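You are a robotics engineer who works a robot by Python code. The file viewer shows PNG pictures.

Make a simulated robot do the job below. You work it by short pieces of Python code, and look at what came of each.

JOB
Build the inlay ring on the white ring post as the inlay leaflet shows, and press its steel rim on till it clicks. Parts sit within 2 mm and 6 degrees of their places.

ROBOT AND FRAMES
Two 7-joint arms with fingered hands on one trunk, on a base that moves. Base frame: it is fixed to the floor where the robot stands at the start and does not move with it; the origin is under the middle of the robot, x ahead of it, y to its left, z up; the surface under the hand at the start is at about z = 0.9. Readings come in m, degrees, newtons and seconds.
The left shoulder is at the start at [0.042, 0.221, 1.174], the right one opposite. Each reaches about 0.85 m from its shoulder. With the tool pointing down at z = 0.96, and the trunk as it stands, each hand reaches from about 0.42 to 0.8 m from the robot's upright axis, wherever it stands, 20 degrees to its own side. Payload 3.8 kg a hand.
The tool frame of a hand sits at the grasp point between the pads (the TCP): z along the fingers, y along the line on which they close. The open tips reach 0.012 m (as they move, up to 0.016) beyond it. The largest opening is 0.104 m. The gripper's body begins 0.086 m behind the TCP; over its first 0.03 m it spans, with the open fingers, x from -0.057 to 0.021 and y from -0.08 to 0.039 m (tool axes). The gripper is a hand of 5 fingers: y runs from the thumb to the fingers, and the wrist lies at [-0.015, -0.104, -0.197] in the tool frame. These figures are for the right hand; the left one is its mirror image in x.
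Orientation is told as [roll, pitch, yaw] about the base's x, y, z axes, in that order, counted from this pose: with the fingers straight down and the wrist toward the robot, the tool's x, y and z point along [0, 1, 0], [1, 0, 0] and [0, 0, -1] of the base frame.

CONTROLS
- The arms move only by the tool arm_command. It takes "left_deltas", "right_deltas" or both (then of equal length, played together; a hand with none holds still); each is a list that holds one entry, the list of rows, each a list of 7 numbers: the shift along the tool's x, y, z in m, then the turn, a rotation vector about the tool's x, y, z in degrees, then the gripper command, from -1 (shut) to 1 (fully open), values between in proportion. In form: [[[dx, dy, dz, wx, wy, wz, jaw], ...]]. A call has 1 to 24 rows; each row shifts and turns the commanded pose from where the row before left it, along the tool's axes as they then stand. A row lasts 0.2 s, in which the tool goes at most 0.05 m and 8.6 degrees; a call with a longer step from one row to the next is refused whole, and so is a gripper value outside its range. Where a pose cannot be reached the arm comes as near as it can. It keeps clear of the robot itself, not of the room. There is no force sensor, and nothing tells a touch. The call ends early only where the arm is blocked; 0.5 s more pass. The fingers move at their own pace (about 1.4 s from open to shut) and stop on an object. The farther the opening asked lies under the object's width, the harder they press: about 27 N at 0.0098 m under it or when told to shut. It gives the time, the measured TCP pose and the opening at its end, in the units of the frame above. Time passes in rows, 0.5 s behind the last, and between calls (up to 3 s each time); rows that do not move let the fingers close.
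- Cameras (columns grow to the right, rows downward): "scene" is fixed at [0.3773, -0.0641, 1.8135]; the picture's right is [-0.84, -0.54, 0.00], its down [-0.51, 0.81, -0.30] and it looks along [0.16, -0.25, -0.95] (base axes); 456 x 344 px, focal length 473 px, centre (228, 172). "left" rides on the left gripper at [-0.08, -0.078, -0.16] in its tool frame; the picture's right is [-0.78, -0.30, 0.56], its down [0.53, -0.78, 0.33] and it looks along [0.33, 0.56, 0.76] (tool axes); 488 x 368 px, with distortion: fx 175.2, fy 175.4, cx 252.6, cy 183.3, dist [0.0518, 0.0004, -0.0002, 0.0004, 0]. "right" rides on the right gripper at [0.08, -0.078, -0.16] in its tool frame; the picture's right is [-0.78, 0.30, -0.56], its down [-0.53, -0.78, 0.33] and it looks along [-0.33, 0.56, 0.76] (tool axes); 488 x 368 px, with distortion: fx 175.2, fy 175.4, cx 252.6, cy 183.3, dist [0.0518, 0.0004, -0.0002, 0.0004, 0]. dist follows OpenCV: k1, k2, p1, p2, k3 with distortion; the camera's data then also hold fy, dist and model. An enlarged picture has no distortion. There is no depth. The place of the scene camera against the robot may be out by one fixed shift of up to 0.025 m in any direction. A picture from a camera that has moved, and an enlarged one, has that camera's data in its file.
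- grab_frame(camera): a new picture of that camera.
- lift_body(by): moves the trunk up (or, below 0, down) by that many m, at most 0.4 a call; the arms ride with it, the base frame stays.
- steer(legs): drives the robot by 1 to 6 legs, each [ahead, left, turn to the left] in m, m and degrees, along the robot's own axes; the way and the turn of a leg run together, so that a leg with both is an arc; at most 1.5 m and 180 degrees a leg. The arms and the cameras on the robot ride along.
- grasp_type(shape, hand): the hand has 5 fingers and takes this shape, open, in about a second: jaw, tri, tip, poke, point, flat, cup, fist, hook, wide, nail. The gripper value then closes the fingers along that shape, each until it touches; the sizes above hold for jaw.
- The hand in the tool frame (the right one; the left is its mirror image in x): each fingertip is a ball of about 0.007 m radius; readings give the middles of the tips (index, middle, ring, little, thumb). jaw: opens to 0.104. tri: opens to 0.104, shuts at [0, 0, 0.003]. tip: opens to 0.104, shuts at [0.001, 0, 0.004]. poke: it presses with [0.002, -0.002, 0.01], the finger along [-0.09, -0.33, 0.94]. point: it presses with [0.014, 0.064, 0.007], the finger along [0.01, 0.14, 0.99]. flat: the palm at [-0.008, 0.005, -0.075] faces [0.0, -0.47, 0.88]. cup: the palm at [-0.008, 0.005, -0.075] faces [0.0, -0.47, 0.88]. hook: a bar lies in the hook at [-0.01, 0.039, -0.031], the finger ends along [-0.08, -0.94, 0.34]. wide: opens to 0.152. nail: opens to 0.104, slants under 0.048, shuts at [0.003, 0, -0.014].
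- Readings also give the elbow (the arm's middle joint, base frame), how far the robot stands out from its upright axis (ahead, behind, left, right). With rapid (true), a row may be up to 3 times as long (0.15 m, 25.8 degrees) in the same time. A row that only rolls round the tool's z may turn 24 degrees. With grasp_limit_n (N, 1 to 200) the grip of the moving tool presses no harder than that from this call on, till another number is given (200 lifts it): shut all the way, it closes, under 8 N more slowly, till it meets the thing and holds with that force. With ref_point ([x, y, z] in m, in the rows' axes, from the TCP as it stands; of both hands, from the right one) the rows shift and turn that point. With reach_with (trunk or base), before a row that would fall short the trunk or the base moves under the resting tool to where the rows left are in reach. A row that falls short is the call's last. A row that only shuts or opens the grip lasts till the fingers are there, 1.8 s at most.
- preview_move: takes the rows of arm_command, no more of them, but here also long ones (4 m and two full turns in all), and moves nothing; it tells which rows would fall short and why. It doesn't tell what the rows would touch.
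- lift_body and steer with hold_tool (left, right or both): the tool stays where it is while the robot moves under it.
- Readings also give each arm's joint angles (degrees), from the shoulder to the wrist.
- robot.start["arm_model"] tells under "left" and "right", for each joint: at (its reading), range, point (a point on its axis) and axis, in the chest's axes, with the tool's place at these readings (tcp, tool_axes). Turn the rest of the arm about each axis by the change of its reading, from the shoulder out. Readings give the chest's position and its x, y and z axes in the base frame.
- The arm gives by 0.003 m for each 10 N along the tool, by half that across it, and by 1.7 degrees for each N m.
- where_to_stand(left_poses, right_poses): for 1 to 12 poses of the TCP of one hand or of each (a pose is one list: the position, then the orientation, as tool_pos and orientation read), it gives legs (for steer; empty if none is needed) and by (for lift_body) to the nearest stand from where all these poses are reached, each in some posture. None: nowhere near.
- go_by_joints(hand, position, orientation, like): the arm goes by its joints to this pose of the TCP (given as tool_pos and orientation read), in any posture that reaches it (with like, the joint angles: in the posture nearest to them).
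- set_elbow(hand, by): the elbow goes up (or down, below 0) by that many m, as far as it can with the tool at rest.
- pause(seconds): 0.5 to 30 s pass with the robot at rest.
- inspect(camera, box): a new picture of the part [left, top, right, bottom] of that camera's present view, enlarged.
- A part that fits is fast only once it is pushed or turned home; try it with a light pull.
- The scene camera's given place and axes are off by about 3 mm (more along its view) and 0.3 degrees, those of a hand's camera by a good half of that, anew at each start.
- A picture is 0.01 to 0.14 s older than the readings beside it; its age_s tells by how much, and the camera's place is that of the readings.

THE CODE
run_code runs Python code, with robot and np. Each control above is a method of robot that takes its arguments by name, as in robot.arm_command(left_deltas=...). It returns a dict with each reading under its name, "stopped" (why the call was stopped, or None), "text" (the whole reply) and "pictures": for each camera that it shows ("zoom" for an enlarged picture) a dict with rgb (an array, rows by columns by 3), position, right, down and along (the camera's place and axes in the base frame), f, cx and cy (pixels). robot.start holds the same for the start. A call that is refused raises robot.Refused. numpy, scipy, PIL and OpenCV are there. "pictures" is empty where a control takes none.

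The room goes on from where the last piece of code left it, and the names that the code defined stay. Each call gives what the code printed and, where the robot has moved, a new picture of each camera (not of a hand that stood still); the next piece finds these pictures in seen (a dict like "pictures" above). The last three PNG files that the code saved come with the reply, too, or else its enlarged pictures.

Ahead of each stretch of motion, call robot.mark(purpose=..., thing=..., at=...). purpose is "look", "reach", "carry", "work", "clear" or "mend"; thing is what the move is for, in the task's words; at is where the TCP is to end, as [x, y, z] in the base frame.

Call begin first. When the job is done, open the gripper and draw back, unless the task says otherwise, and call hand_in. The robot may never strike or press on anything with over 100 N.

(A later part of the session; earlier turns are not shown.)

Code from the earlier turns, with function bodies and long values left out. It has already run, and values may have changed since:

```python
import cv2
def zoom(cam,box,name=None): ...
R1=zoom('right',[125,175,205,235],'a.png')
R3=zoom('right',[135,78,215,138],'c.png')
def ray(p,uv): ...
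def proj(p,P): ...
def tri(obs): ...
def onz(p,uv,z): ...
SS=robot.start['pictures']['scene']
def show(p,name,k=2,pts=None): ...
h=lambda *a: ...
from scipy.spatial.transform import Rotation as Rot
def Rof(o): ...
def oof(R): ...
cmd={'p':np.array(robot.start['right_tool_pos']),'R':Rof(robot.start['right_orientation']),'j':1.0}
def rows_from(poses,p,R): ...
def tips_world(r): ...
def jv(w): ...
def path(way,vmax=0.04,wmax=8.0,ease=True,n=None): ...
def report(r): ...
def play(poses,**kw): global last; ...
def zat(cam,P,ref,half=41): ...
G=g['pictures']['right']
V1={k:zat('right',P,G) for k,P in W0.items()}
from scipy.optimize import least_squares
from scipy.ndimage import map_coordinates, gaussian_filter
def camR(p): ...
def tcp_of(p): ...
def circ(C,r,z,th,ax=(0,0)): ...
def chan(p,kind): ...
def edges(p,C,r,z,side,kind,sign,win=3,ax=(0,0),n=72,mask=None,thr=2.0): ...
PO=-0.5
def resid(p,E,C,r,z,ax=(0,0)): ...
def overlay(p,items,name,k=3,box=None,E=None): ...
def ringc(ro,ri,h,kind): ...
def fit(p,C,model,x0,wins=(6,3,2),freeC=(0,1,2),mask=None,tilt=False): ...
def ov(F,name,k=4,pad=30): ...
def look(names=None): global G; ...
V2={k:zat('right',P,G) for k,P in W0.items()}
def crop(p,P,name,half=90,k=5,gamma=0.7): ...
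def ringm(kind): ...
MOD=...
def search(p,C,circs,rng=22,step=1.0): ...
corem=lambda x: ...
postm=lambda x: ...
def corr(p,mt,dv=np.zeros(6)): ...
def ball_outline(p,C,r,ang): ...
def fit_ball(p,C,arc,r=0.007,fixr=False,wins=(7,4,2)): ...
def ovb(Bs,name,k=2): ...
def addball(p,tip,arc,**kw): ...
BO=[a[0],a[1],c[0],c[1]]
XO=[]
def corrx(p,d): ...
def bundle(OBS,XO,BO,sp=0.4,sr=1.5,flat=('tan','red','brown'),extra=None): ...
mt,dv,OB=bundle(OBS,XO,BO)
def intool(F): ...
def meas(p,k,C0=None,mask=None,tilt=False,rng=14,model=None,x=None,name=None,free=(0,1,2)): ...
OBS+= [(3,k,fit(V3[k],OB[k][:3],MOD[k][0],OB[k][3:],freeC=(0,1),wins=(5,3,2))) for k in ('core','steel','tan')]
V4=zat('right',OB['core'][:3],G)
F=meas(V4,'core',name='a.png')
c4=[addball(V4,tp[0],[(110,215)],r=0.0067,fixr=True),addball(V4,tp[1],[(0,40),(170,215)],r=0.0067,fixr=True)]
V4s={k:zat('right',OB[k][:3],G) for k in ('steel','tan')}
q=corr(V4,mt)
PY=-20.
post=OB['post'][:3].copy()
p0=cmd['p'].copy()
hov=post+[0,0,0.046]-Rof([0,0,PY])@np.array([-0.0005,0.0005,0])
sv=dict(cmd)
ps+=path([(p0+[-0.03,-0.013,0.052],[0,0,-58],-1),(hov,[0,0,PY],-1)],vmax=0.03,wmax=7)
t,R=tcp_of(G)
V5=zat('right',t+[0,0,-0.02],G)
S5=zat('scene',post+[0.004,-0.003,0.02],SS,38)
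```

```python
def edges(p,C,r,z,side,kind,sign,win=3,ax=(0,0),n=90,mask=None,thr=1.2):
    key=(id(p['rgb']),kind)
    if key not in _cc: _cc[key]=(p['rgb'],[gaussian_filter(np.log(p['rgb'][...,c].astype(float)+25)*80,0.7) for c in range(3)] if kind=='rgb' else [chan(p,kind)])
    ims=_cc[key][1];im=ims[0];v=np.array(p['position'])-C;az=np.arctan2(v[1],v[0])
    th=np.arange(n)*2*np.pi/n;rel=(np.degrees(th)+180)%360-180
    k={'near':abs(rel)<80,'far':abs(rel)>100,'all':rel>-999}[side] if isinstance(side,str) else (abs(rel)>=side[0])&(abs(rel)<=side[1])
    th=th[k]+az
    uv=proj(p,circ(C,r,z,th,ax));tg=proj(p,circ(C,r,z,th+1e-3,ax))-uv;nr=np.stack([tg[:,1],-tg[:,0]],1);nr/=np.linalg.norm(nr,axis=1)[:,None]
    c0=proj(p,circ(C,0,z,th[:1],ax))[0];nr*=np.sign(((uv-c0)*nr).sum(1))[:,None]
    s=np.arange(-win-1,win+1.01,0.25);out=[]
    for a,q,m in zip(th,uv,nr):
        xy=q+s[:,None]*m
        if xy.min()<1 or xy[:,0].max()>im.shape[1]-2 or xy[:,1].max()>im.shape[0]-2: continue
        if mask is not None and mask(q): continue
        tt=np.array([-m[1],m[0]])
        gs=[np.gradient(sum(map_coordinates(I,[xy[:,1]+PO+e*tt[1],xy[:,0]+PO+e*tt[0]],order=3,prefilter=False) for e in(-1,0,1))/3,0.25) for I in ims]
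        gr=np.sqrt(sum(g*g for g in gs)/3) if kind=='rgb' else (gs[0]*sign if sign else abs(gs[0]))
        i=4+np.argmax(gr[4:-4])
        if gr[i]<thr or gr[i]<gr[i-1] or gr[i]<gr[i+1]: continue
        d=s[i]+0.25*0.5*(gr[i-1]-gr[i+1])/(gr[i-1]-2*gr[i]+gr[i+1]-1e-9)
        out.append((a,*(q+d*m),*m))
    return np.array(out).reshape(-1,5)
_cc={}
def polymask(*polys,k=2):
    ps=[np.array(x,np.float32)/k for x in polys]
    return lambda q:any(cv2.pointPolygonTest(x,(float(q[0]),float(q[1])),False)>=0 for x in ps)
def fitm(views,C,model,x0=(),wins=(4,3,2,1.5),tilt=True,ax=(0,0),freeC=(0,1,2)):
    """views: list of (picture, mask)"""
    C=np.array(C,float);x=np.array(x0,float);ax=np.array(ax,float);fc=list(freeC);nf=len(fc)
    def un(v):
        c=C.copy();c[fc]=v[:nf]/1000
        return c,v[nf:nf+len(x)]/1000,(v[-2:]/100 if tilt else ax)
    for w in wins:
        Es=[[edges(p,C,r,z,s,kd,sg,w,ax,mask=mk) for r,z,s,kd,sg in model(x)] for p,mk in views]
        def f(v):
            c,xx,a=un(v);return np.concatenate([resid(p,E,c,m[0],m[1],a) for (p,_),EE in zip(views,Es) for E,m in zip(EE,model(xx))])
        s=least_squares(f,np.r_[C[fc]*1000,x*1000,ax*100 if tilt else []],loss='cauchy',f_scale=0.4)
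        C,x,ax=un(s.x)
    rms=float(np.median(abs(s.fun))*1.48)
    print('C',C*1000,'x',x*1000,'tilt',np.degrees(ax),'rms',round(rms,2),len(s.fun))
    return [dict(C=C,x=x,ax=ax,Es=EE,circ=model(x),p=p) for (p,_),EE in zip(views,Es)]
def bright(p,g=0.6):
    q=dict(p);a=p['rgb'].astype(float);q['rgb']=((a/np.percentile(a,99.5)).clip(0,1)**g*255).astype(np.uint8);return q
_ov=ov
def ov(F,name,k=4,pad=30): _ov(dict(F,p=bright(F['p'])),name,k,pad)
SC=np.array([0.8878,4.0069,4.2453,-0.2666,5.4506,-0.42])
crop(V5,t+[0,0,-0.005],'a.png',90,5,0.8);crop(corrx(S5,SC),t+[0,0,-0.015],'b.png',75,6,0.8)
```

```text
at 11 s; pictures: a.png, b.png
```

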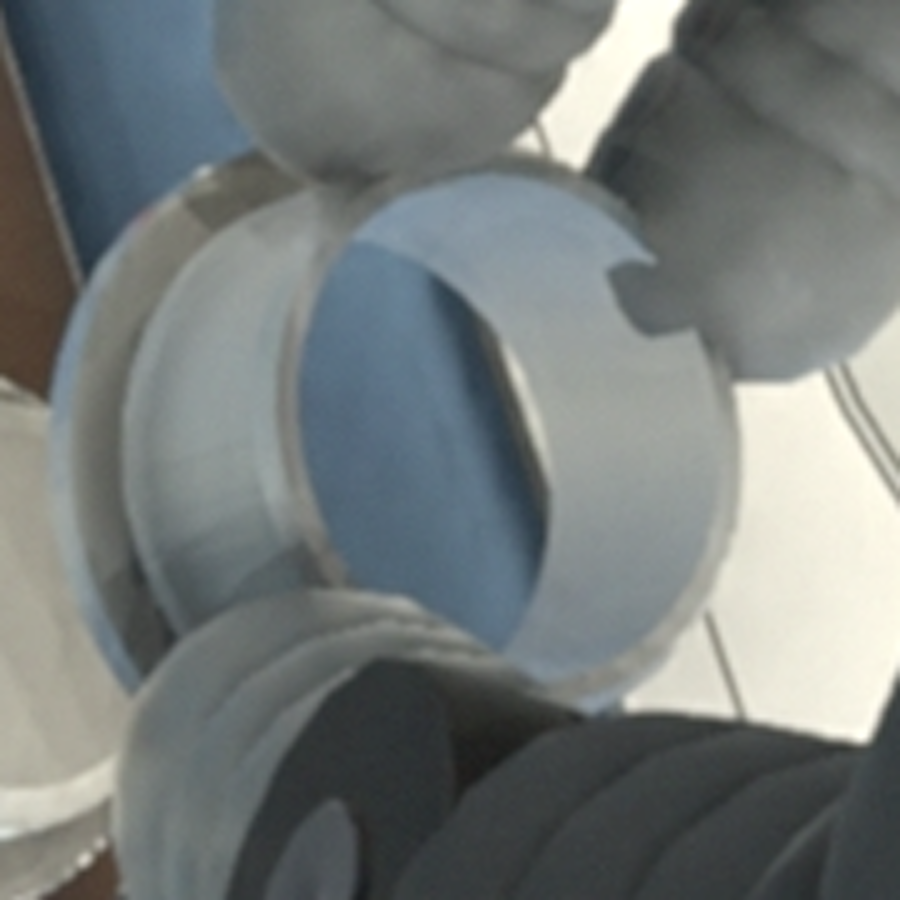

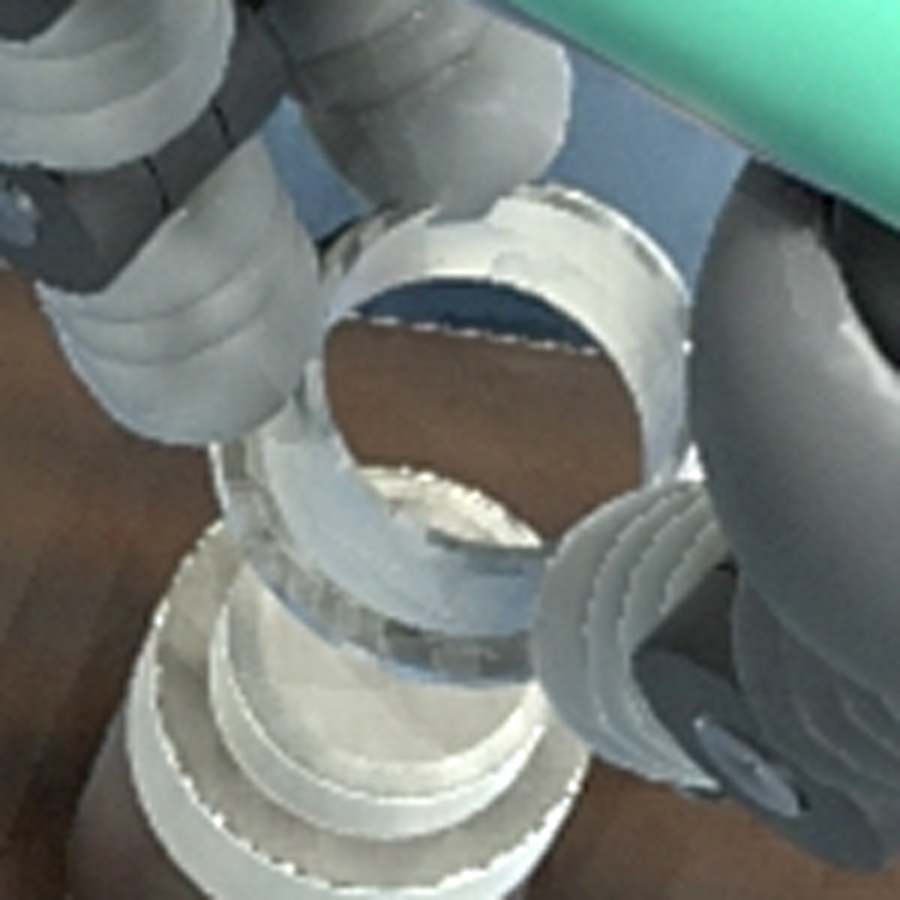

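```python
mt,dv,OB=bundle(OBS,XO,BO)
postr=lambda x:[(x[0],0,'all','rgb',0),(x[0],-x[2],(0,75),'rgb',0),(x[1],0,(0,70),'rgb',0),(x[1],x[3],(0,70),'rgb',0)]
def register(items,sp=1.0,sr=2.0,name=None):
    """items: (picture, key or (C,circles), mask). returns view error (mm, mrad about the TCP)"""
    Fs=[]
    for p,k,mk in items:
        q=corr(p,mt)
        C,cs=(OB[k][:3],(postr if k=='post' else MOD[k][0])(OB[k][3:])) if isinstance(k,str) else k
        C1=search(q,C,[(r,z,s,'lum' if kd=='rgb' else kd,sg) for r,z,s,kd,sg in cs],rng=14)
        F=fitm([(q,mk)],C1,lambda _:cs,tilt=False)[0];Fs.append((p,C,cs,F))
    def f(d):
        return np.concatenate([d[:3]/sp,d[3:]/sr]+[np.arcsinh(resid(corr(p,mt,d),E,C,m[0],m[1])/0.4)*0.4 for p,C,cs,F in Fs for E,m in zip(F['Es'],cs)])
    s=least_squares(f,np.zeros(6));print('view err',s.x,'+-',np.sqrt(np.diag(np.linalg.inv(s.jac.T@s.jac))),'cost',s.cost)
    if name: ov(Fs[0][3],name)
    return s.x
V5r={k:zat('right',OB[k][:3],G) for k in ('brown','red','steel','tan')}
mkpost=polymask([(405,300),(405,400),(440,460),(430,600),(900,600),(900,200)])
d5=register([(V5,'post',mkpost)]+[(V5r[k],k,None) for k in V5r],name='a.png')
q5=corr(V5,mt,d5);s5=corrx(S5,SC)
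mks=polymask([(370,330),(385,360),(440,395),(480,395),(490,420),(600,460),(600,200),(370,200)])
Fp=fitm([(s5,mks)],OB['post'][:3],lambda _:postr(OB['post'][3:]),tilt=False,freeC=(0,1))[0];ov(Fp,'b.png',6)
print(OB['post'][:3]-Fp['C'])
```

```text
cost 94.13229739786733 mount [-0.2534 -0.835  -1.4824 -0.3858  0.221  -0.567 ] +- [0.5442 0.6457 0.7923 1.3619 1.266  1.8034]
scene [ 1.6349  4.0122  3.5447 -0.7867  5.9197 -1.0897] left [-0.8635  0.4605 -3.5906  2.0612  2.6806 -0.8051]
[[ 0.2673 -0.1386 -0.1202 -0.4636  0.4349 -0.7003]
 [-0.5288  0.3579  0.4292  0.345  -1.3501  1.5963]
 [ 0.3657 -0.6998  0.0334 -0.5321  0.4962 -0.5585]
 [-0.0695  0.4566 -0.2018  0.3642  0.0592 -0.0794]]
brown [ 499.8413 -351.4223  923.7097   13.3359   11.1937] +- [0.3647 0.5419 0.6867]
core [ 578.5787 -317.5557  934.0009    9.3418   10.4666   13.3015   10.6944] +- [0.3808 0.5404 0.6897]
post [ 416.6271 -387.4357  946.0483   12.1752    8.886     9.8718    6.0284] +- [0.4063 0.5696 0.681 ]
red [ 539.1682 -334.4825  923.7961   13.3508   11.1717] +- [0.3667 0.5373 0.6937]
steel [ 657.2264 -283.6544  923.7851   13.0428   11.308 ] +- [0.4702 0.586  0.7284]
tan [ 696.4525 -266.6997  924.1668   13.3243   11.1619] +- [0.5365 0.6201 0.7525]
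C [ 416.8839 -387.816   947.3862] x [] tilt [0. 0.] rms 0.74 150
C [ 500.406  -352.5073  923.3474] x [] tilt [0. 0.] rms 0.23 129
C [ 539.683  -335.5543  923.5393] x [] tilt [0. 0.] rms 0.17 129
C [ 659.2779 -284.7822  921.911 ] x [] tilt [0. 0.] rms 0.26 117
C [ 697.7291 -267.8568  922.8505] x [] tilt [0. 0.] rms 0.35 129
view err [-0.6245  0.8281 -0.1666  1.3488 -2.8233  0.9668] +- [0.0523 0.0997 0.1544 1.2902 0.7189 0.2792] cost 39.471667114302974
C [ 416.5569 -387.1471  946.0483] x [] tilt [0. 0.] rms 0.82 149
[ 0.0001 -0.0003  0.    ]
at 11 s; pictures: a.png, b.png
```

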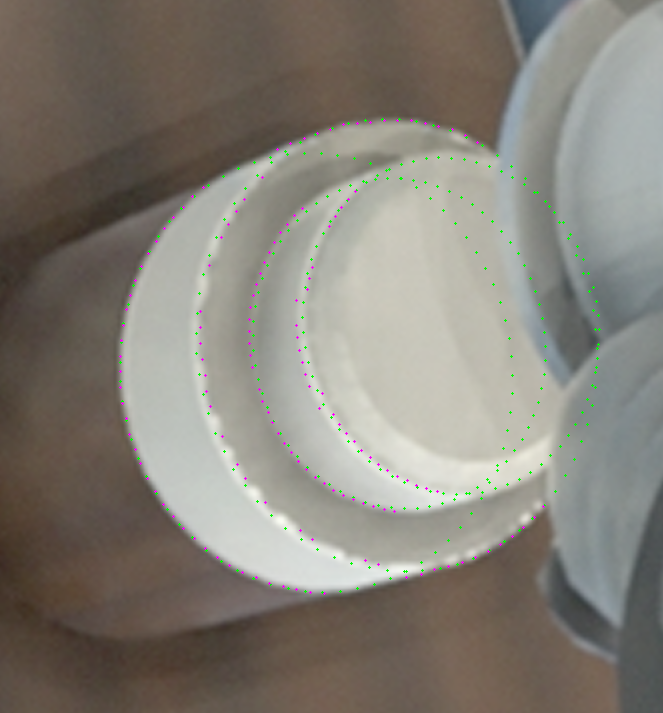

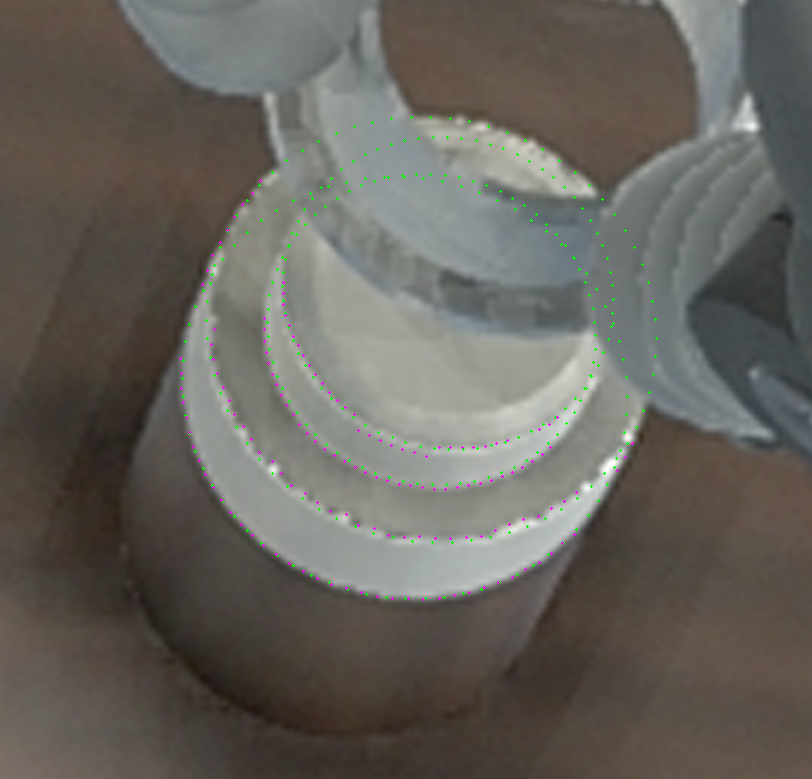

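```python
SC=np.array([1.6349,4.0122,3.5447,-0.7867,5.9197,-1.0897]);s5=corrx(S5,SC)
def tcp_true(p,d):
    t,R=tcp_of(p);return t+d[:3]/1000,Rot.from_rotvec(d[3:]/1000).as_matrix()@R
t5,R5=tcp_true(V5,d5);print(t5,oof(R5))
coreh=lambda x:[(0.00934,0,'all','rgb',0),(0.0105,0,(120,180),'rgb',0),(x[0],-0.0107,(0,70),'rgb',0),(0.0133,-0.0107,(0,100),'rgb',0),(0.0133,-x[1],(0,70),'rgb',0),(0.00934,-x[2],(125,180),'rgb',0)]
mkh=polymask([(430,470),(455,430),(500,400),(560,405),(615,445),(640,450),(640,600),(430,600)],[(480,200),(505,245),(535,252),(570,238),(600,200)],[(625,240),(632,290),(655,310),(690,325),(720,320),(720,220)])
mksc=polymask([(330,270),(360,315),(400,310),(418,280),(415,240),(330,200)],[(410,225),(450,240),(475,235),(500,190),(400,170)],[(480,400),(480,350),(500,328),(532,318),(535,250),(600,200),(600,450)])
C0=t5+R5@np.array([-0.0005,0.0,0.0008])
C1=search(q5,C0,[(r,z,s,'lum',0) for r,z,s,_,_ in coreh([0.0108,0.0122,0.0122])],rng=14)
Fh=fitm([(q5,mkh)],C1,coreh,[0.0108,0.0122,0.0122])[0];ov(Fh,'a.png',5)
Fb=fitm([(q5,mkh),(s5,mksc)],Fh['C'],coreh,Fh['x'],ax=Fh['ax']);ov(Fb[0],'b.png',5);ov(Fb[1],'c.png',7)
print('in tool',R5.T@(Fb[0]['C']-t5)*1000)
```

```text
[ 0.4173 -0.387   0.9935] [ -0.0469   0.1596 -20.0465]
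C [ 416.6621 -386.6529  994.5156] x [10.3574 11.006  11.1335] tilt [ 1.6604 -0.2775] rms 0.35 164
C [ 417.3966 -388.1425  992.3092] x [10.8586 11.9948 12.2205] tilt [-0.4189 -1.2223] rms 0.41 314
in tool [-1.0287  0.4932  1.2195]
at 11 s; pictures: a.png, b.png, c.png
```

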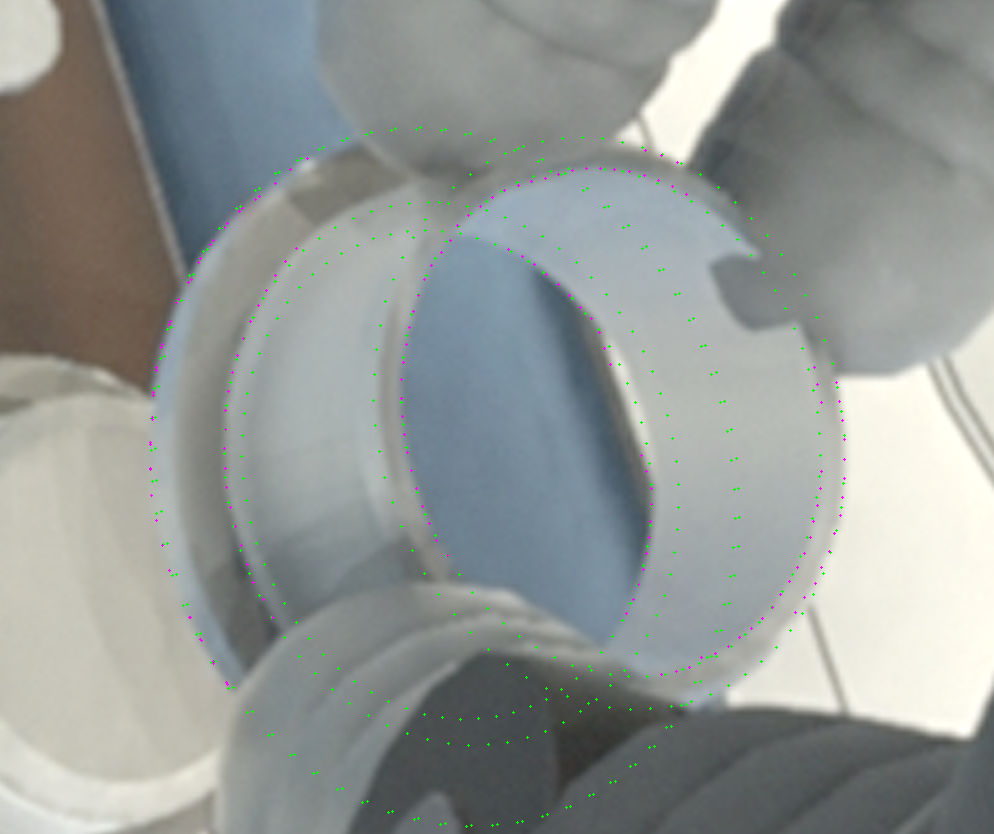

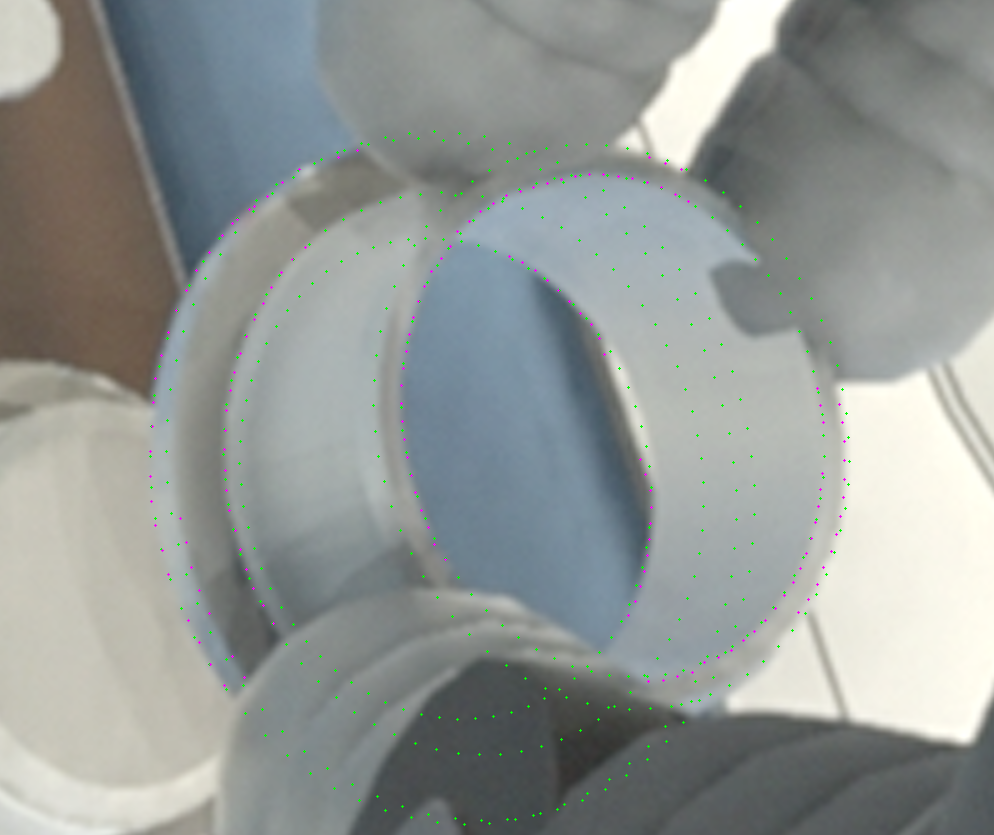

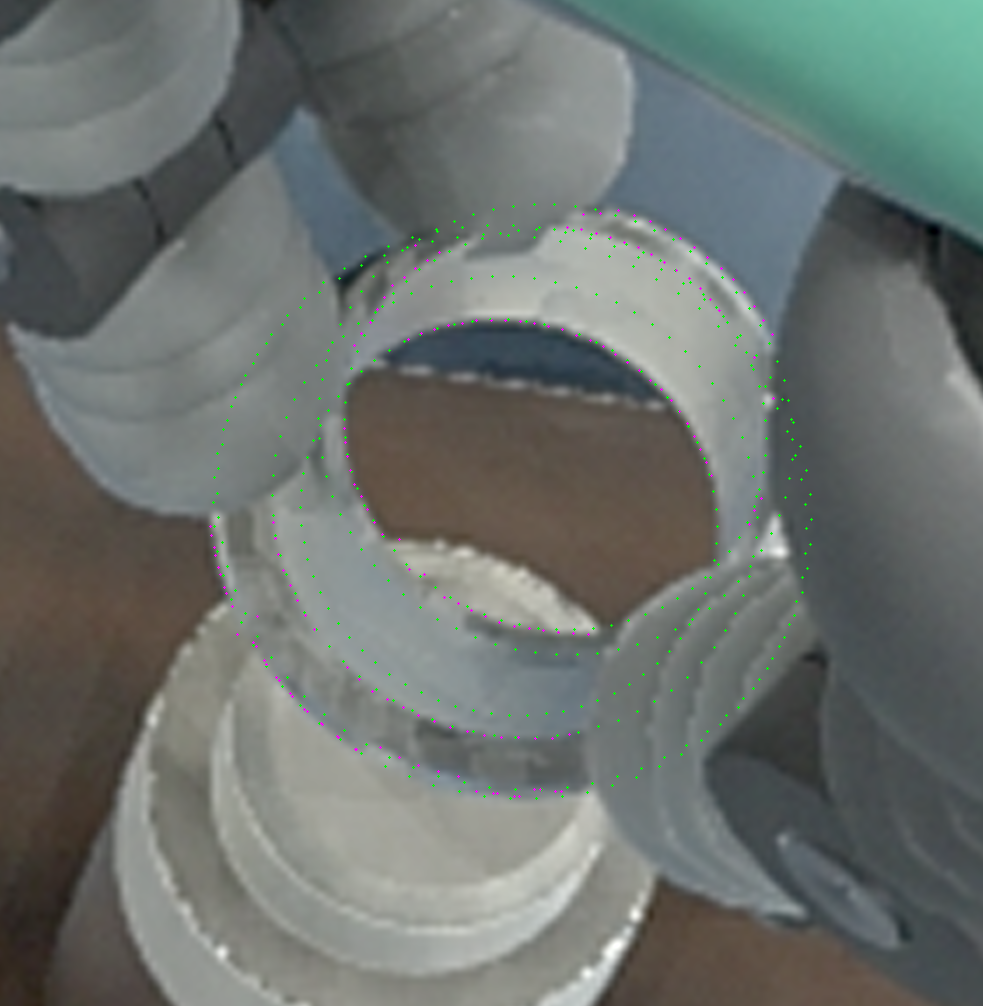

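```python
coreh=lambda x:[(0.00934,0,'all','rgb',0),(0.0105,0,(120,180),'rgb',0),(x[0],-x[2],(0,70),'rgb',0),(0.0133,-x[2],(0,70),'rgb',0),(0.0133,-x[1],(0,70),'rgb',0),(0.00934,-x[1],(125,180),'rgb',0)]
Fb=fitm([(q5,mkh),(s5,mksc)],Fb[0]['C'],coreh,[0.011,0.0121,0.0101],ax=Fb[0]['ax'],wins=(2,2,1.5))
CX=Fb[0]['x'];bot=circ(Fb[0]['C'],0,-CX[1],np.zeros(1),Fb[0]['ax'])[0];print('bottom',bot*1000)
core_t=R5.T@(Fb[0]['C']-t5);core_ax=Fb[0]['ax']
post=OB['post'][:3].copy()
d=post+[0,0,0.0095]-bot;print(d*1000)
r=play(path([(cmd['p']+d,cmd['R'],-1)],vmax=0.008))
```

```text
C [ 417.3951 -388.2168  992.1622] x [11.107  12.0097 10.0847] tilt [-0.201  -1.0327] rms 0.39 307
bottom [ 417.6115 -388.2589  980.1545]
[ -0.9845   0.8232 -24.6062]
t 11.9 stopped None pos [0.4158, -0.3854, 0.9674] ori [-0.2, 0.3, -20.1] w 0.0171
 meas-cmd mm [0.5416 0.3696 0.1377] cmd [ 0.4153 -0.3858  0.9673]
 tips [[0.0078, 0.0125, 0.0036], [-0.0096, 0.0152, 0.004], [-0.0252, -0.0042, -0.0657], [-0.0368, -0.0056, -0.0707], [-0.0002, -0.0164, 0.0024]]
 joints [46.7, 104.7, -46.0, 132.5, 61.5, -58.9, 64.5] chest [0.0019, -0.0, 1.1769] base [-0.0033, -0.0012, -0.0]
at 12 s; pictures: scene, right
```

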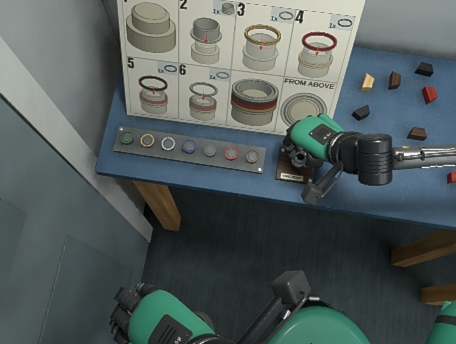

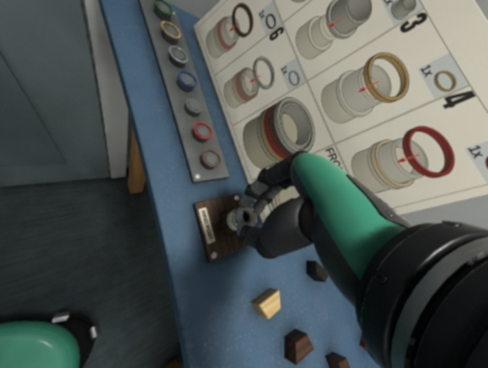

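```python
def snap(dz=-0.008):
    look();t,R=tcp_of(G)
    V=zat('right',t+[0,0,dz],G);S=corrx(zat('scene',post+[0.004,-0.003,0.012],SS,38),SC)
    return V,S
V6,s6=snap();show(bright(V6,0.8),'a.png');show(bright(s6,0.8),'b.png')
V6r={k:zat('right',OB[k][:3],G) for k in ('brown','red','steel','tan')}
```

```text
settled [ 0.4153 -0.387   0.968 ] [ -0.1021   0.3363 -20.1409] minus cmd [ 0.0212 -1.2563  0.7608]
at 12 s; pictures: a.png, b.png
```

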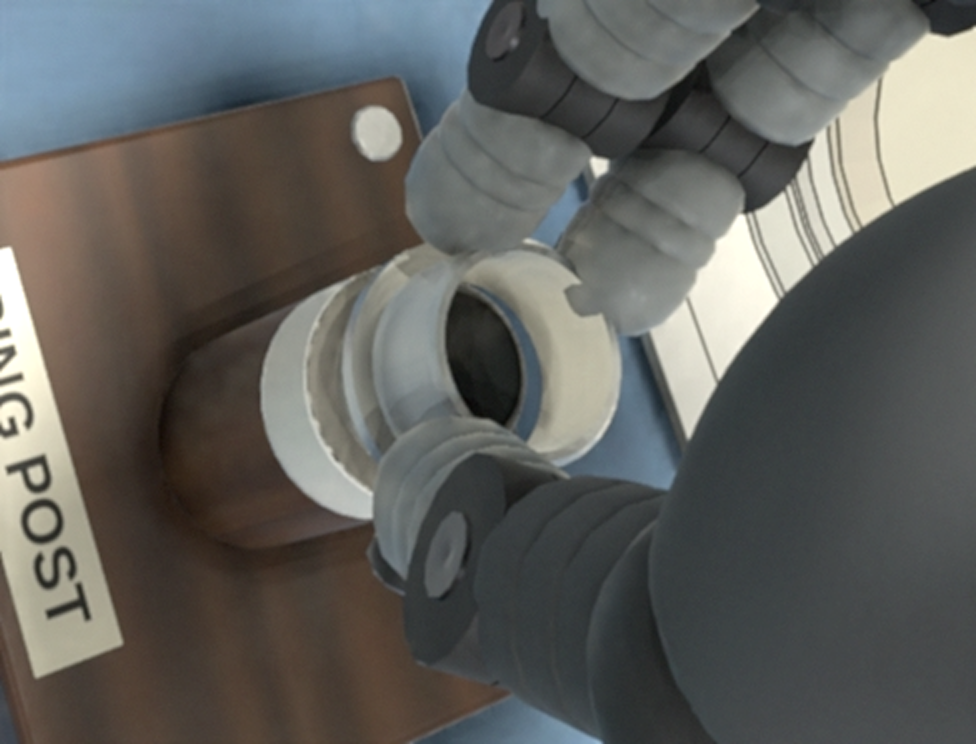

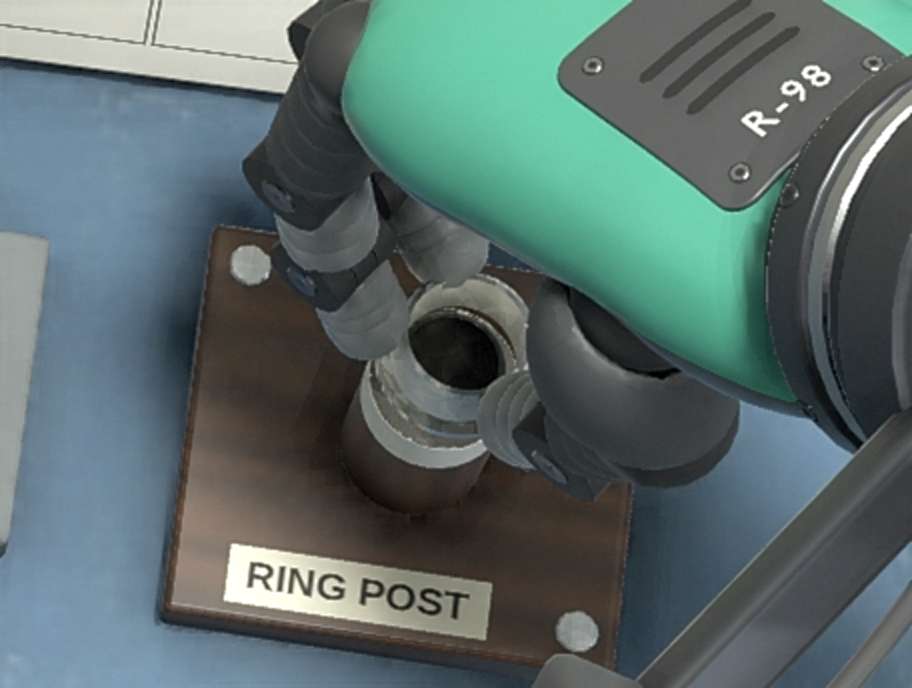

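```python
def shiftmask(mk,pfrom,pto):
    return lambda q:mk((np.array(q)-[pto['cx'],pto['cy']])*pfrom['f']/pto['f']+[pfrom['cx'],pfrom['cy']])
scrm=lambda x:[(x[0],0,'all','lum',-1)]
P,e=tri([(q5,(351/2+.5,183/2+.5)),(s5,(237/2+.5,276/2+.5))]);print(P,e)
Fs=fitm([(q5,None),(s5,None),(corr(V1['post'],mt,dv[1]),None),(corr(R1,mt,dv[0]),None)],P,scrm,[0.0033],tilt=False,wins=(3,2))
for F in Fs: print(np.round(np.mean(resid(F['p'],F['Es'][0],F['C'],F['x'][0],0)),2),np.round(np.std(resid(F['p'],F['Es'][0],F['C'],F['x'][0],0)),2))
SCR=(Fs[0]['C'],scrm(Fs[0]['x']))
COL=(post,[(OB['post'][3],-OB['post'][5],(0,70),'lum',-1)])
def register(items,sp=1.0,sr=2.0):
    """items: (picture, key or (C,circles), mask). returns view error (mm, mrad about the TCP)"""
    d=np.zeros(6)
    for it,w in enumerate((3,3,2,1.5)):
        Fs=[]
        for p,k,mk in items:
            q=corr(p,mt,d);C,cs=(OB[k][:3],MOD[k][0](OB[k][3:])) if isinstance(k,str) else k
            C1=search(q,C,[(r,z,s,'lum' if kd=='rgb' else kd,sg) for r,z,s,kd,sg in cs],rng=12) if it==0 else C
            Es=[edges(q,C1,r,z,s,kd,sg,w,mask=mk) for r,z,s,kd,sg in cs];Fs.append((p,C,cs,Es))
        def f(d):
            return np.concatenate([d[:3]/sp,d[3:]/sr]+[np.arcsinh(resid(corr(p,mt,d),E,C,m[0],m[1])/0.4)*0.4 for p,C,cs,Es in Fs for E,m in zip(Es,cs)])
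        s=least_squares(f,d);d=s.x
    print('view err',d,'rms',[(round(float(np.median(abs(np.concatenate([resid(corr(p,mt,d),E,C,m[0],m[1]) for E,m in zip(Es,cs)])))*1.48),2),sum(map(len,Es))) for p,C,cs,Es in Fs])
    return d
d6=register([(V6,COL,polymask([(372,400),(372,600),(600,600),(600,400)])),(V6,SCR,None)]+[(V6r[k],k,None) for k in V6r])
t6,R6=tcp_true(V6,d6);q6=corr(V6,mt,d6);print('true tcp',t6*1000,'minus cmd',(t6-cmd['p'])*1000,oof(R6))
Cp=t6+R6@core_t;print('predicted',Cp*1000)
sh=proj(s6,Cp)[0]-proj(s5,Fb[0]['C'])[0]
F6=fitm([(q6,shiftmask(mkh,V5,V6)),(s6,lambda q:mksc(q-sh))],Cp,lambda _:coreh(CX),ax=core_ax,wins=(2,1.5,1.5));ov(F6[0],'a.png',5);ov(F6[1],'b.png',7)
bot=circ(F6[0]['C'],0,-CX[1],np.zeros(1),F6[0]['ax'])[0];print('bottom-post',(bot-post)*1000)
```

```text
[ 0.4562 -0.4011  0.91  ] [np.float64(0.08), np.float64(0.08)]
C [ 456.049  -400.7964  910.739 ] x [3.2895] tilt [0. 0.] rms 0.52 360
-0.25 0.43
-0.29 0.38
-0.08 0.36
0.51 0.18
view err [ 0.6745  0.2822 -0.5414  0.6408 -2.323  -0.3262] rms [(0.12, 35), (0.18, 83), (0.25, 129), (0.21, 129), (0.17, 110), (0.4, 129)]
true tcp [ 415.9541 -386.7436  967.4817] minus cmd [ 0.6957 -0.974   0.2194] [ -0.0218   0.224  -20.1592]
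predicted [ 416.0562 -387.9521  966.1137]
C [ 416.2066 -388.2549  966.3604] x [] tilt [0.5871 1.2824] rms 0.37 307
bottom-post [-0.6892 -0.6961  8.306 ]
at 12 s; pictures: a.png, b.png
```

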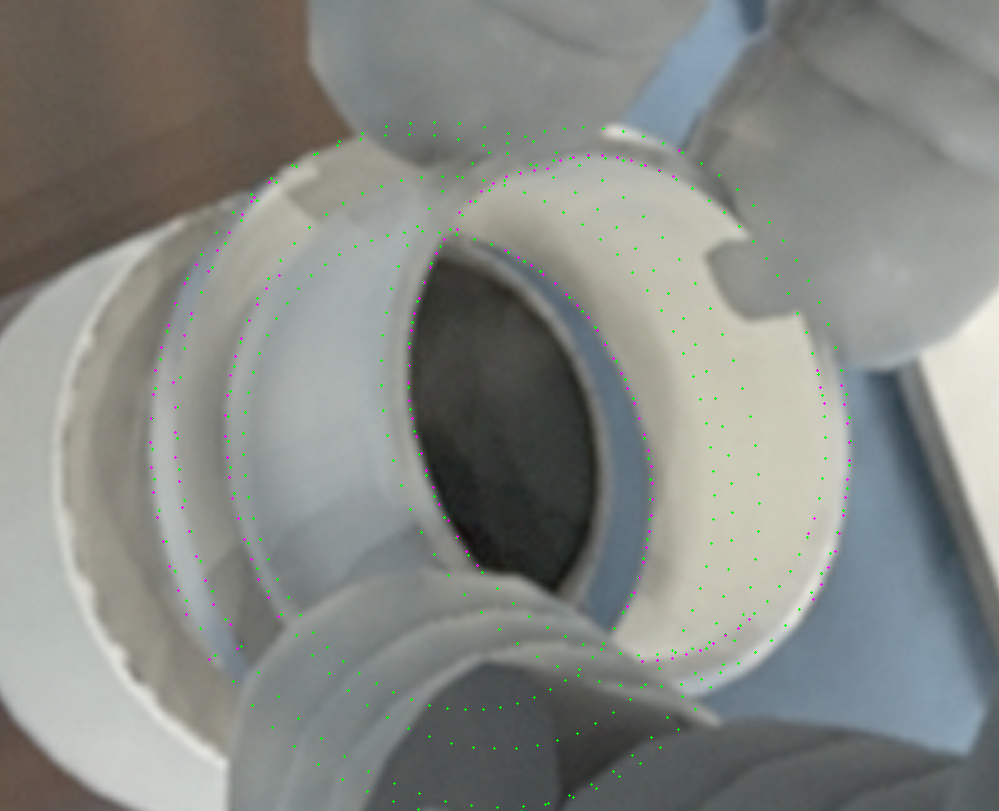

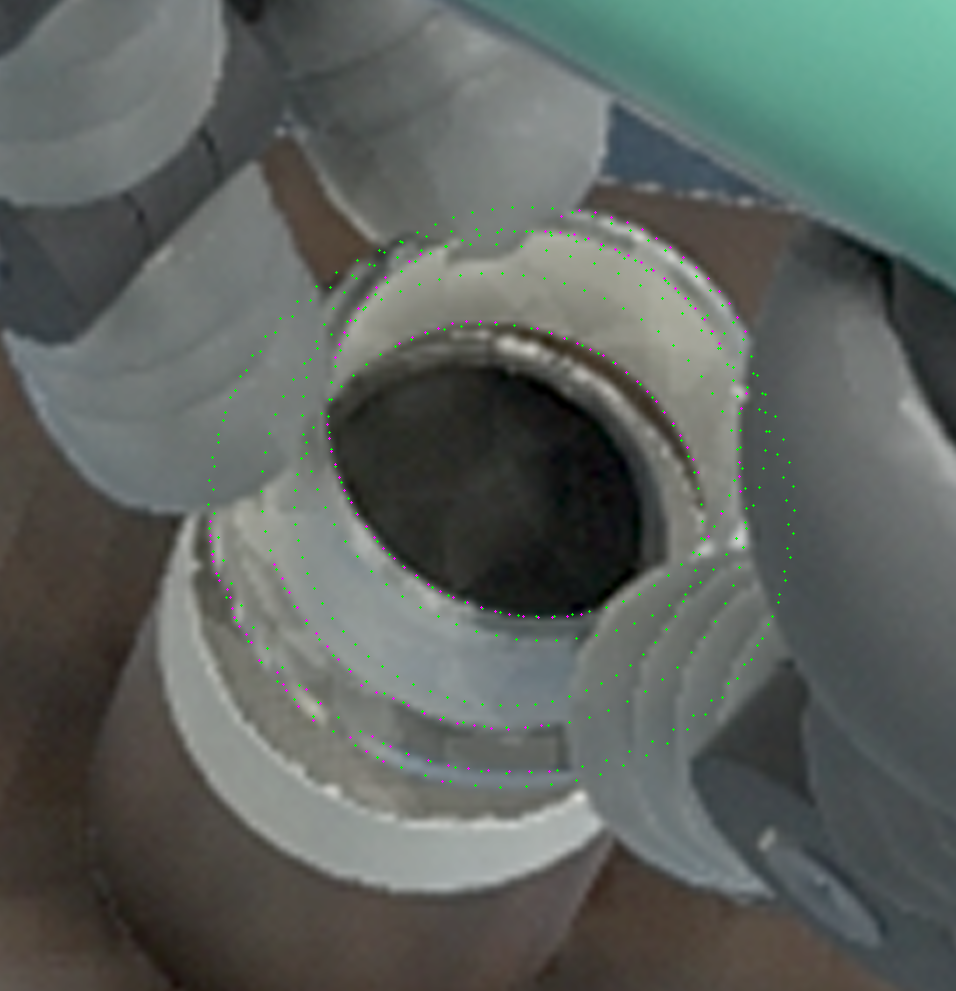

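```python
p0=cmd['p']+[0.00055,0.0006,0]
r=play([(p0+[0,0,-z/1000],cmd['R'],-1) for z in (0,0.8,2,3.5,5.5,7,8.0)])
V7,s7=snap();show(bright(V7,0.8),'a.png');show(bright(s7,0.8),'b.png')
V7r={k:zat('right',OB[k][:3],G) for k in ('brown','red','steel','tan')}
d7=register([(V7,COL,polymask([(385,400),(385,600),(600,600),(600,400)])),(V7,SCR,None)]+[(V7r[k],k,None) for k in V7r])
t7,R7=tcp_true(V7,d7);q7=corr(V7,mt,d7);print('true tcp',t7*1000,'minus cmd',(t7-cmd['p'])*1000,oof(R7))
Cp=t7+R7@core_t;print('predicted',Cp*1000)
sh=proj(s7,Cp)[0]-proj(s5,Fb[0]['C'])[0]
F7=fitm([(q7,shiftmask(mkh,V5,V7)),(s7,lambda q:mksc(q-sh))],Cp,lambda _:coreh(CX),ax=core_ax,wins=(3,2,1.5));ov(F7[0],'c.png',5)
bot=circ(F7[0]['C'],0,-CX[1],np.zeros(1),F7[0]['ax'])[0];print('bottom-post',(bot-post)*1000)
```

```text
t 13.6 stopped None pos [0.4172, -0.385, 0.9606] ori [-0.2, 0.2, -20.1] w 0.0172
 meas-cmd mm [1.3916 0.1696 1.3377] cmd [ 0.4158 -0.3852  0.9593]
 tips [[0.0088, 0.0126, 0.0039], [-0.0096, 0.0152, 0.004], [-0.0252, -0.0042, -0.0657], [-0.0368, -0.0056, -0.0707], [-0.0013, -0.0165, 0.0017]]
 joints [46.1, 104.4, -46.8, 132.6, 59.9, -58.3, 65.6] chest [0.0021, 0.0001, 1.1769] base [-0.0033, -0.0012, -0.0]
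settled [ 0.4149 -0.3857  0.9604] [ -0.0679   0.3012 -20.1402] minus cmd [-0.9028 -0.4998  1.16  ]
view err [ 0.7284 -0.2012 -0.3826 -0.1656 -2.5427 -0.0858] rms [(0.09, 31), (0.26, 66), (0.28, 129), (0.25, 129), (0.16, 108), (0.35, 129)]
true tcp [ 415.634  -385.8706  960.0396] minus cmd [-0.1744 -0.701   0.7773] [ -0.0266   0.1611 -20.145 ]
predicted [ 415.7377 -387.0797  958.6722]
C [ 416.1645 -387.5271  959.0893] x [] tilt [ 1.3335 -0.44  ] rms 0.35 263
bottom-post [-0.3704  0.1881  1.0348]
at 14 s; pictures: scene, right, a.png, b.png, c.png
```

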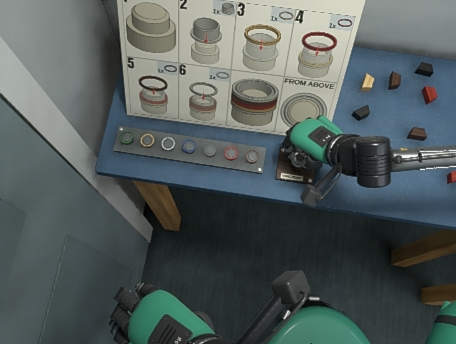

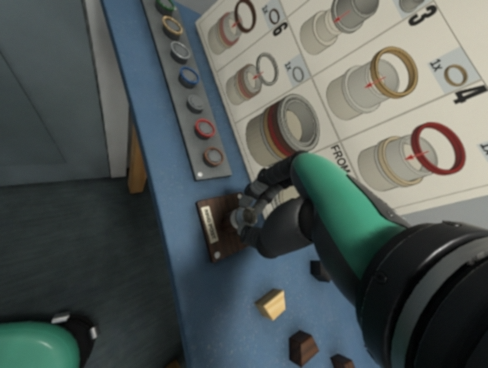

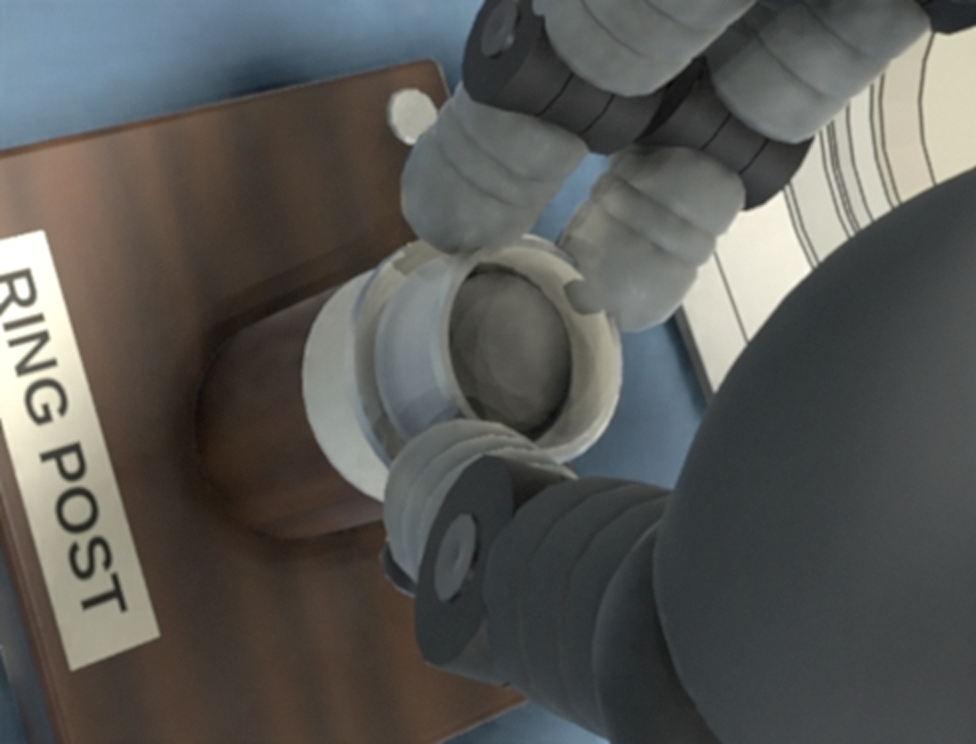

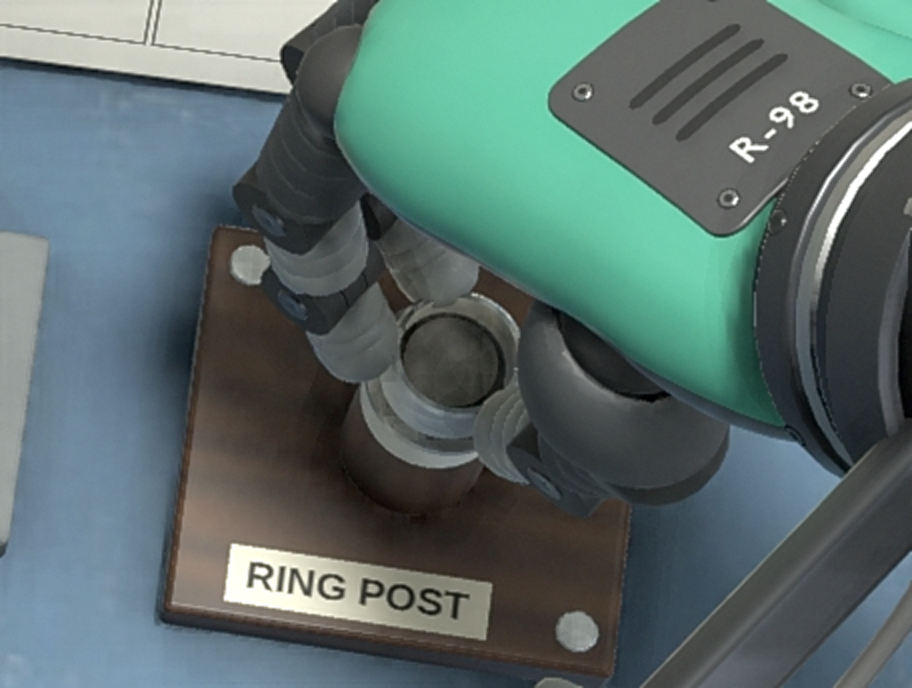

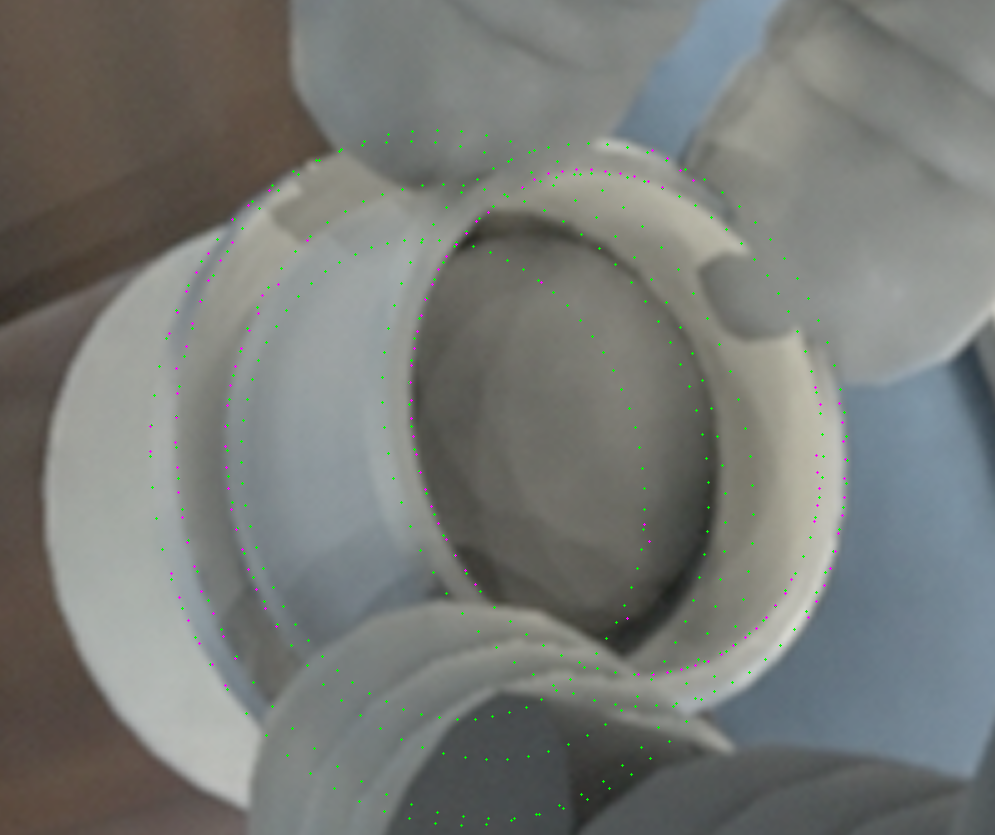

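```python
def ball2(views,C,r=0.0068):
    Bs=[fit_ball(p,C,arc,r=r,wins=(5,3,2)) for p,arc in views]
    P,e=tri([(B['p'],B['uv']) for B in Bs]);print('r',[round(B['r']*1000,2) for B in Bs],'rms',[round(B['rms'],2) for B in Bs],e);return P,Bs
tp5=[[0.0078,0.0125,0.0036],[-0.0096,0.0152,0.004]]
Pi,Bi=ball2([(q5,[(20,65),(110,215)]),(s5,[(50,160)])],t5+R5@np.array(tp5[0]))
Pm,Bm=ball2([(q5,[(0,95),(190,215)]),(s5,[(-20,55),(115,165)])],t5+R5@np.array(tp5[1]))
print(R5.T@(Pi-t5)*1000,R5.T@(Pm-t5)*1000)
ovb([Bi[0],Bm[0]],'a.png');ovb([Bi[1],Bm[1]],'b.png',3)
# ring height from the oblique views
for p,vi,k,kind in [(V1['tan'],1,'tan','tan'),(R3,0,'tan','tan'),(V1['red'],1,'red','red'),(V2['tan'],2,'tan','tan')]:
    q=corr(p,mt,dv[vi]);x=OB[k][3:]
    fitm([(q,None)],OB[k][:3],lambda y:[(x[0],0,'far',kind,-1),(x[1],0,'near',kind,1),(x[0],-y[0],(0,50),kind,-1)],[0.002],tilt=False,freeC=(0,1))
q=corr(V1['tan'],mt,dv[1]);crop(q,OB['tan'][:3],'c.png',100,5,0.7)
```

```text
r [np.float64(6.78), np.float64(6.64)] rms [np.float64(0.75), np.float64(0.33)] [np.float64(0.19), np.float64(0.19)]
r [np.float64(6.92), np.float64(6.77)] rms [np.float64(0.76), np.float64(0.37)] [np.float64(0.08), np.float64(0.08)]
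[ 8.9123 12.8302  3.0102] [-8.8498 14.6378  2.6676]
C [ 696.4654 -266.7284  924.1668] x [2.1136] tilt [0. 0.] rms 0.17 103
C [ 696.5827 -266.6487  924.1668] x [2.2921] tilt [0. 0.] rms 0.13 103
C [ 539.1751 -334.4768  923.7961] x [-0.2491] tilt [0. 0.] rms 0.14 103
C [ 696.4492 -266.6836  924.1668] x [1.6019] tilt [0. 0.] rms 0.16 99
at 14 s; pictures: a.png, b.png, c.png
```

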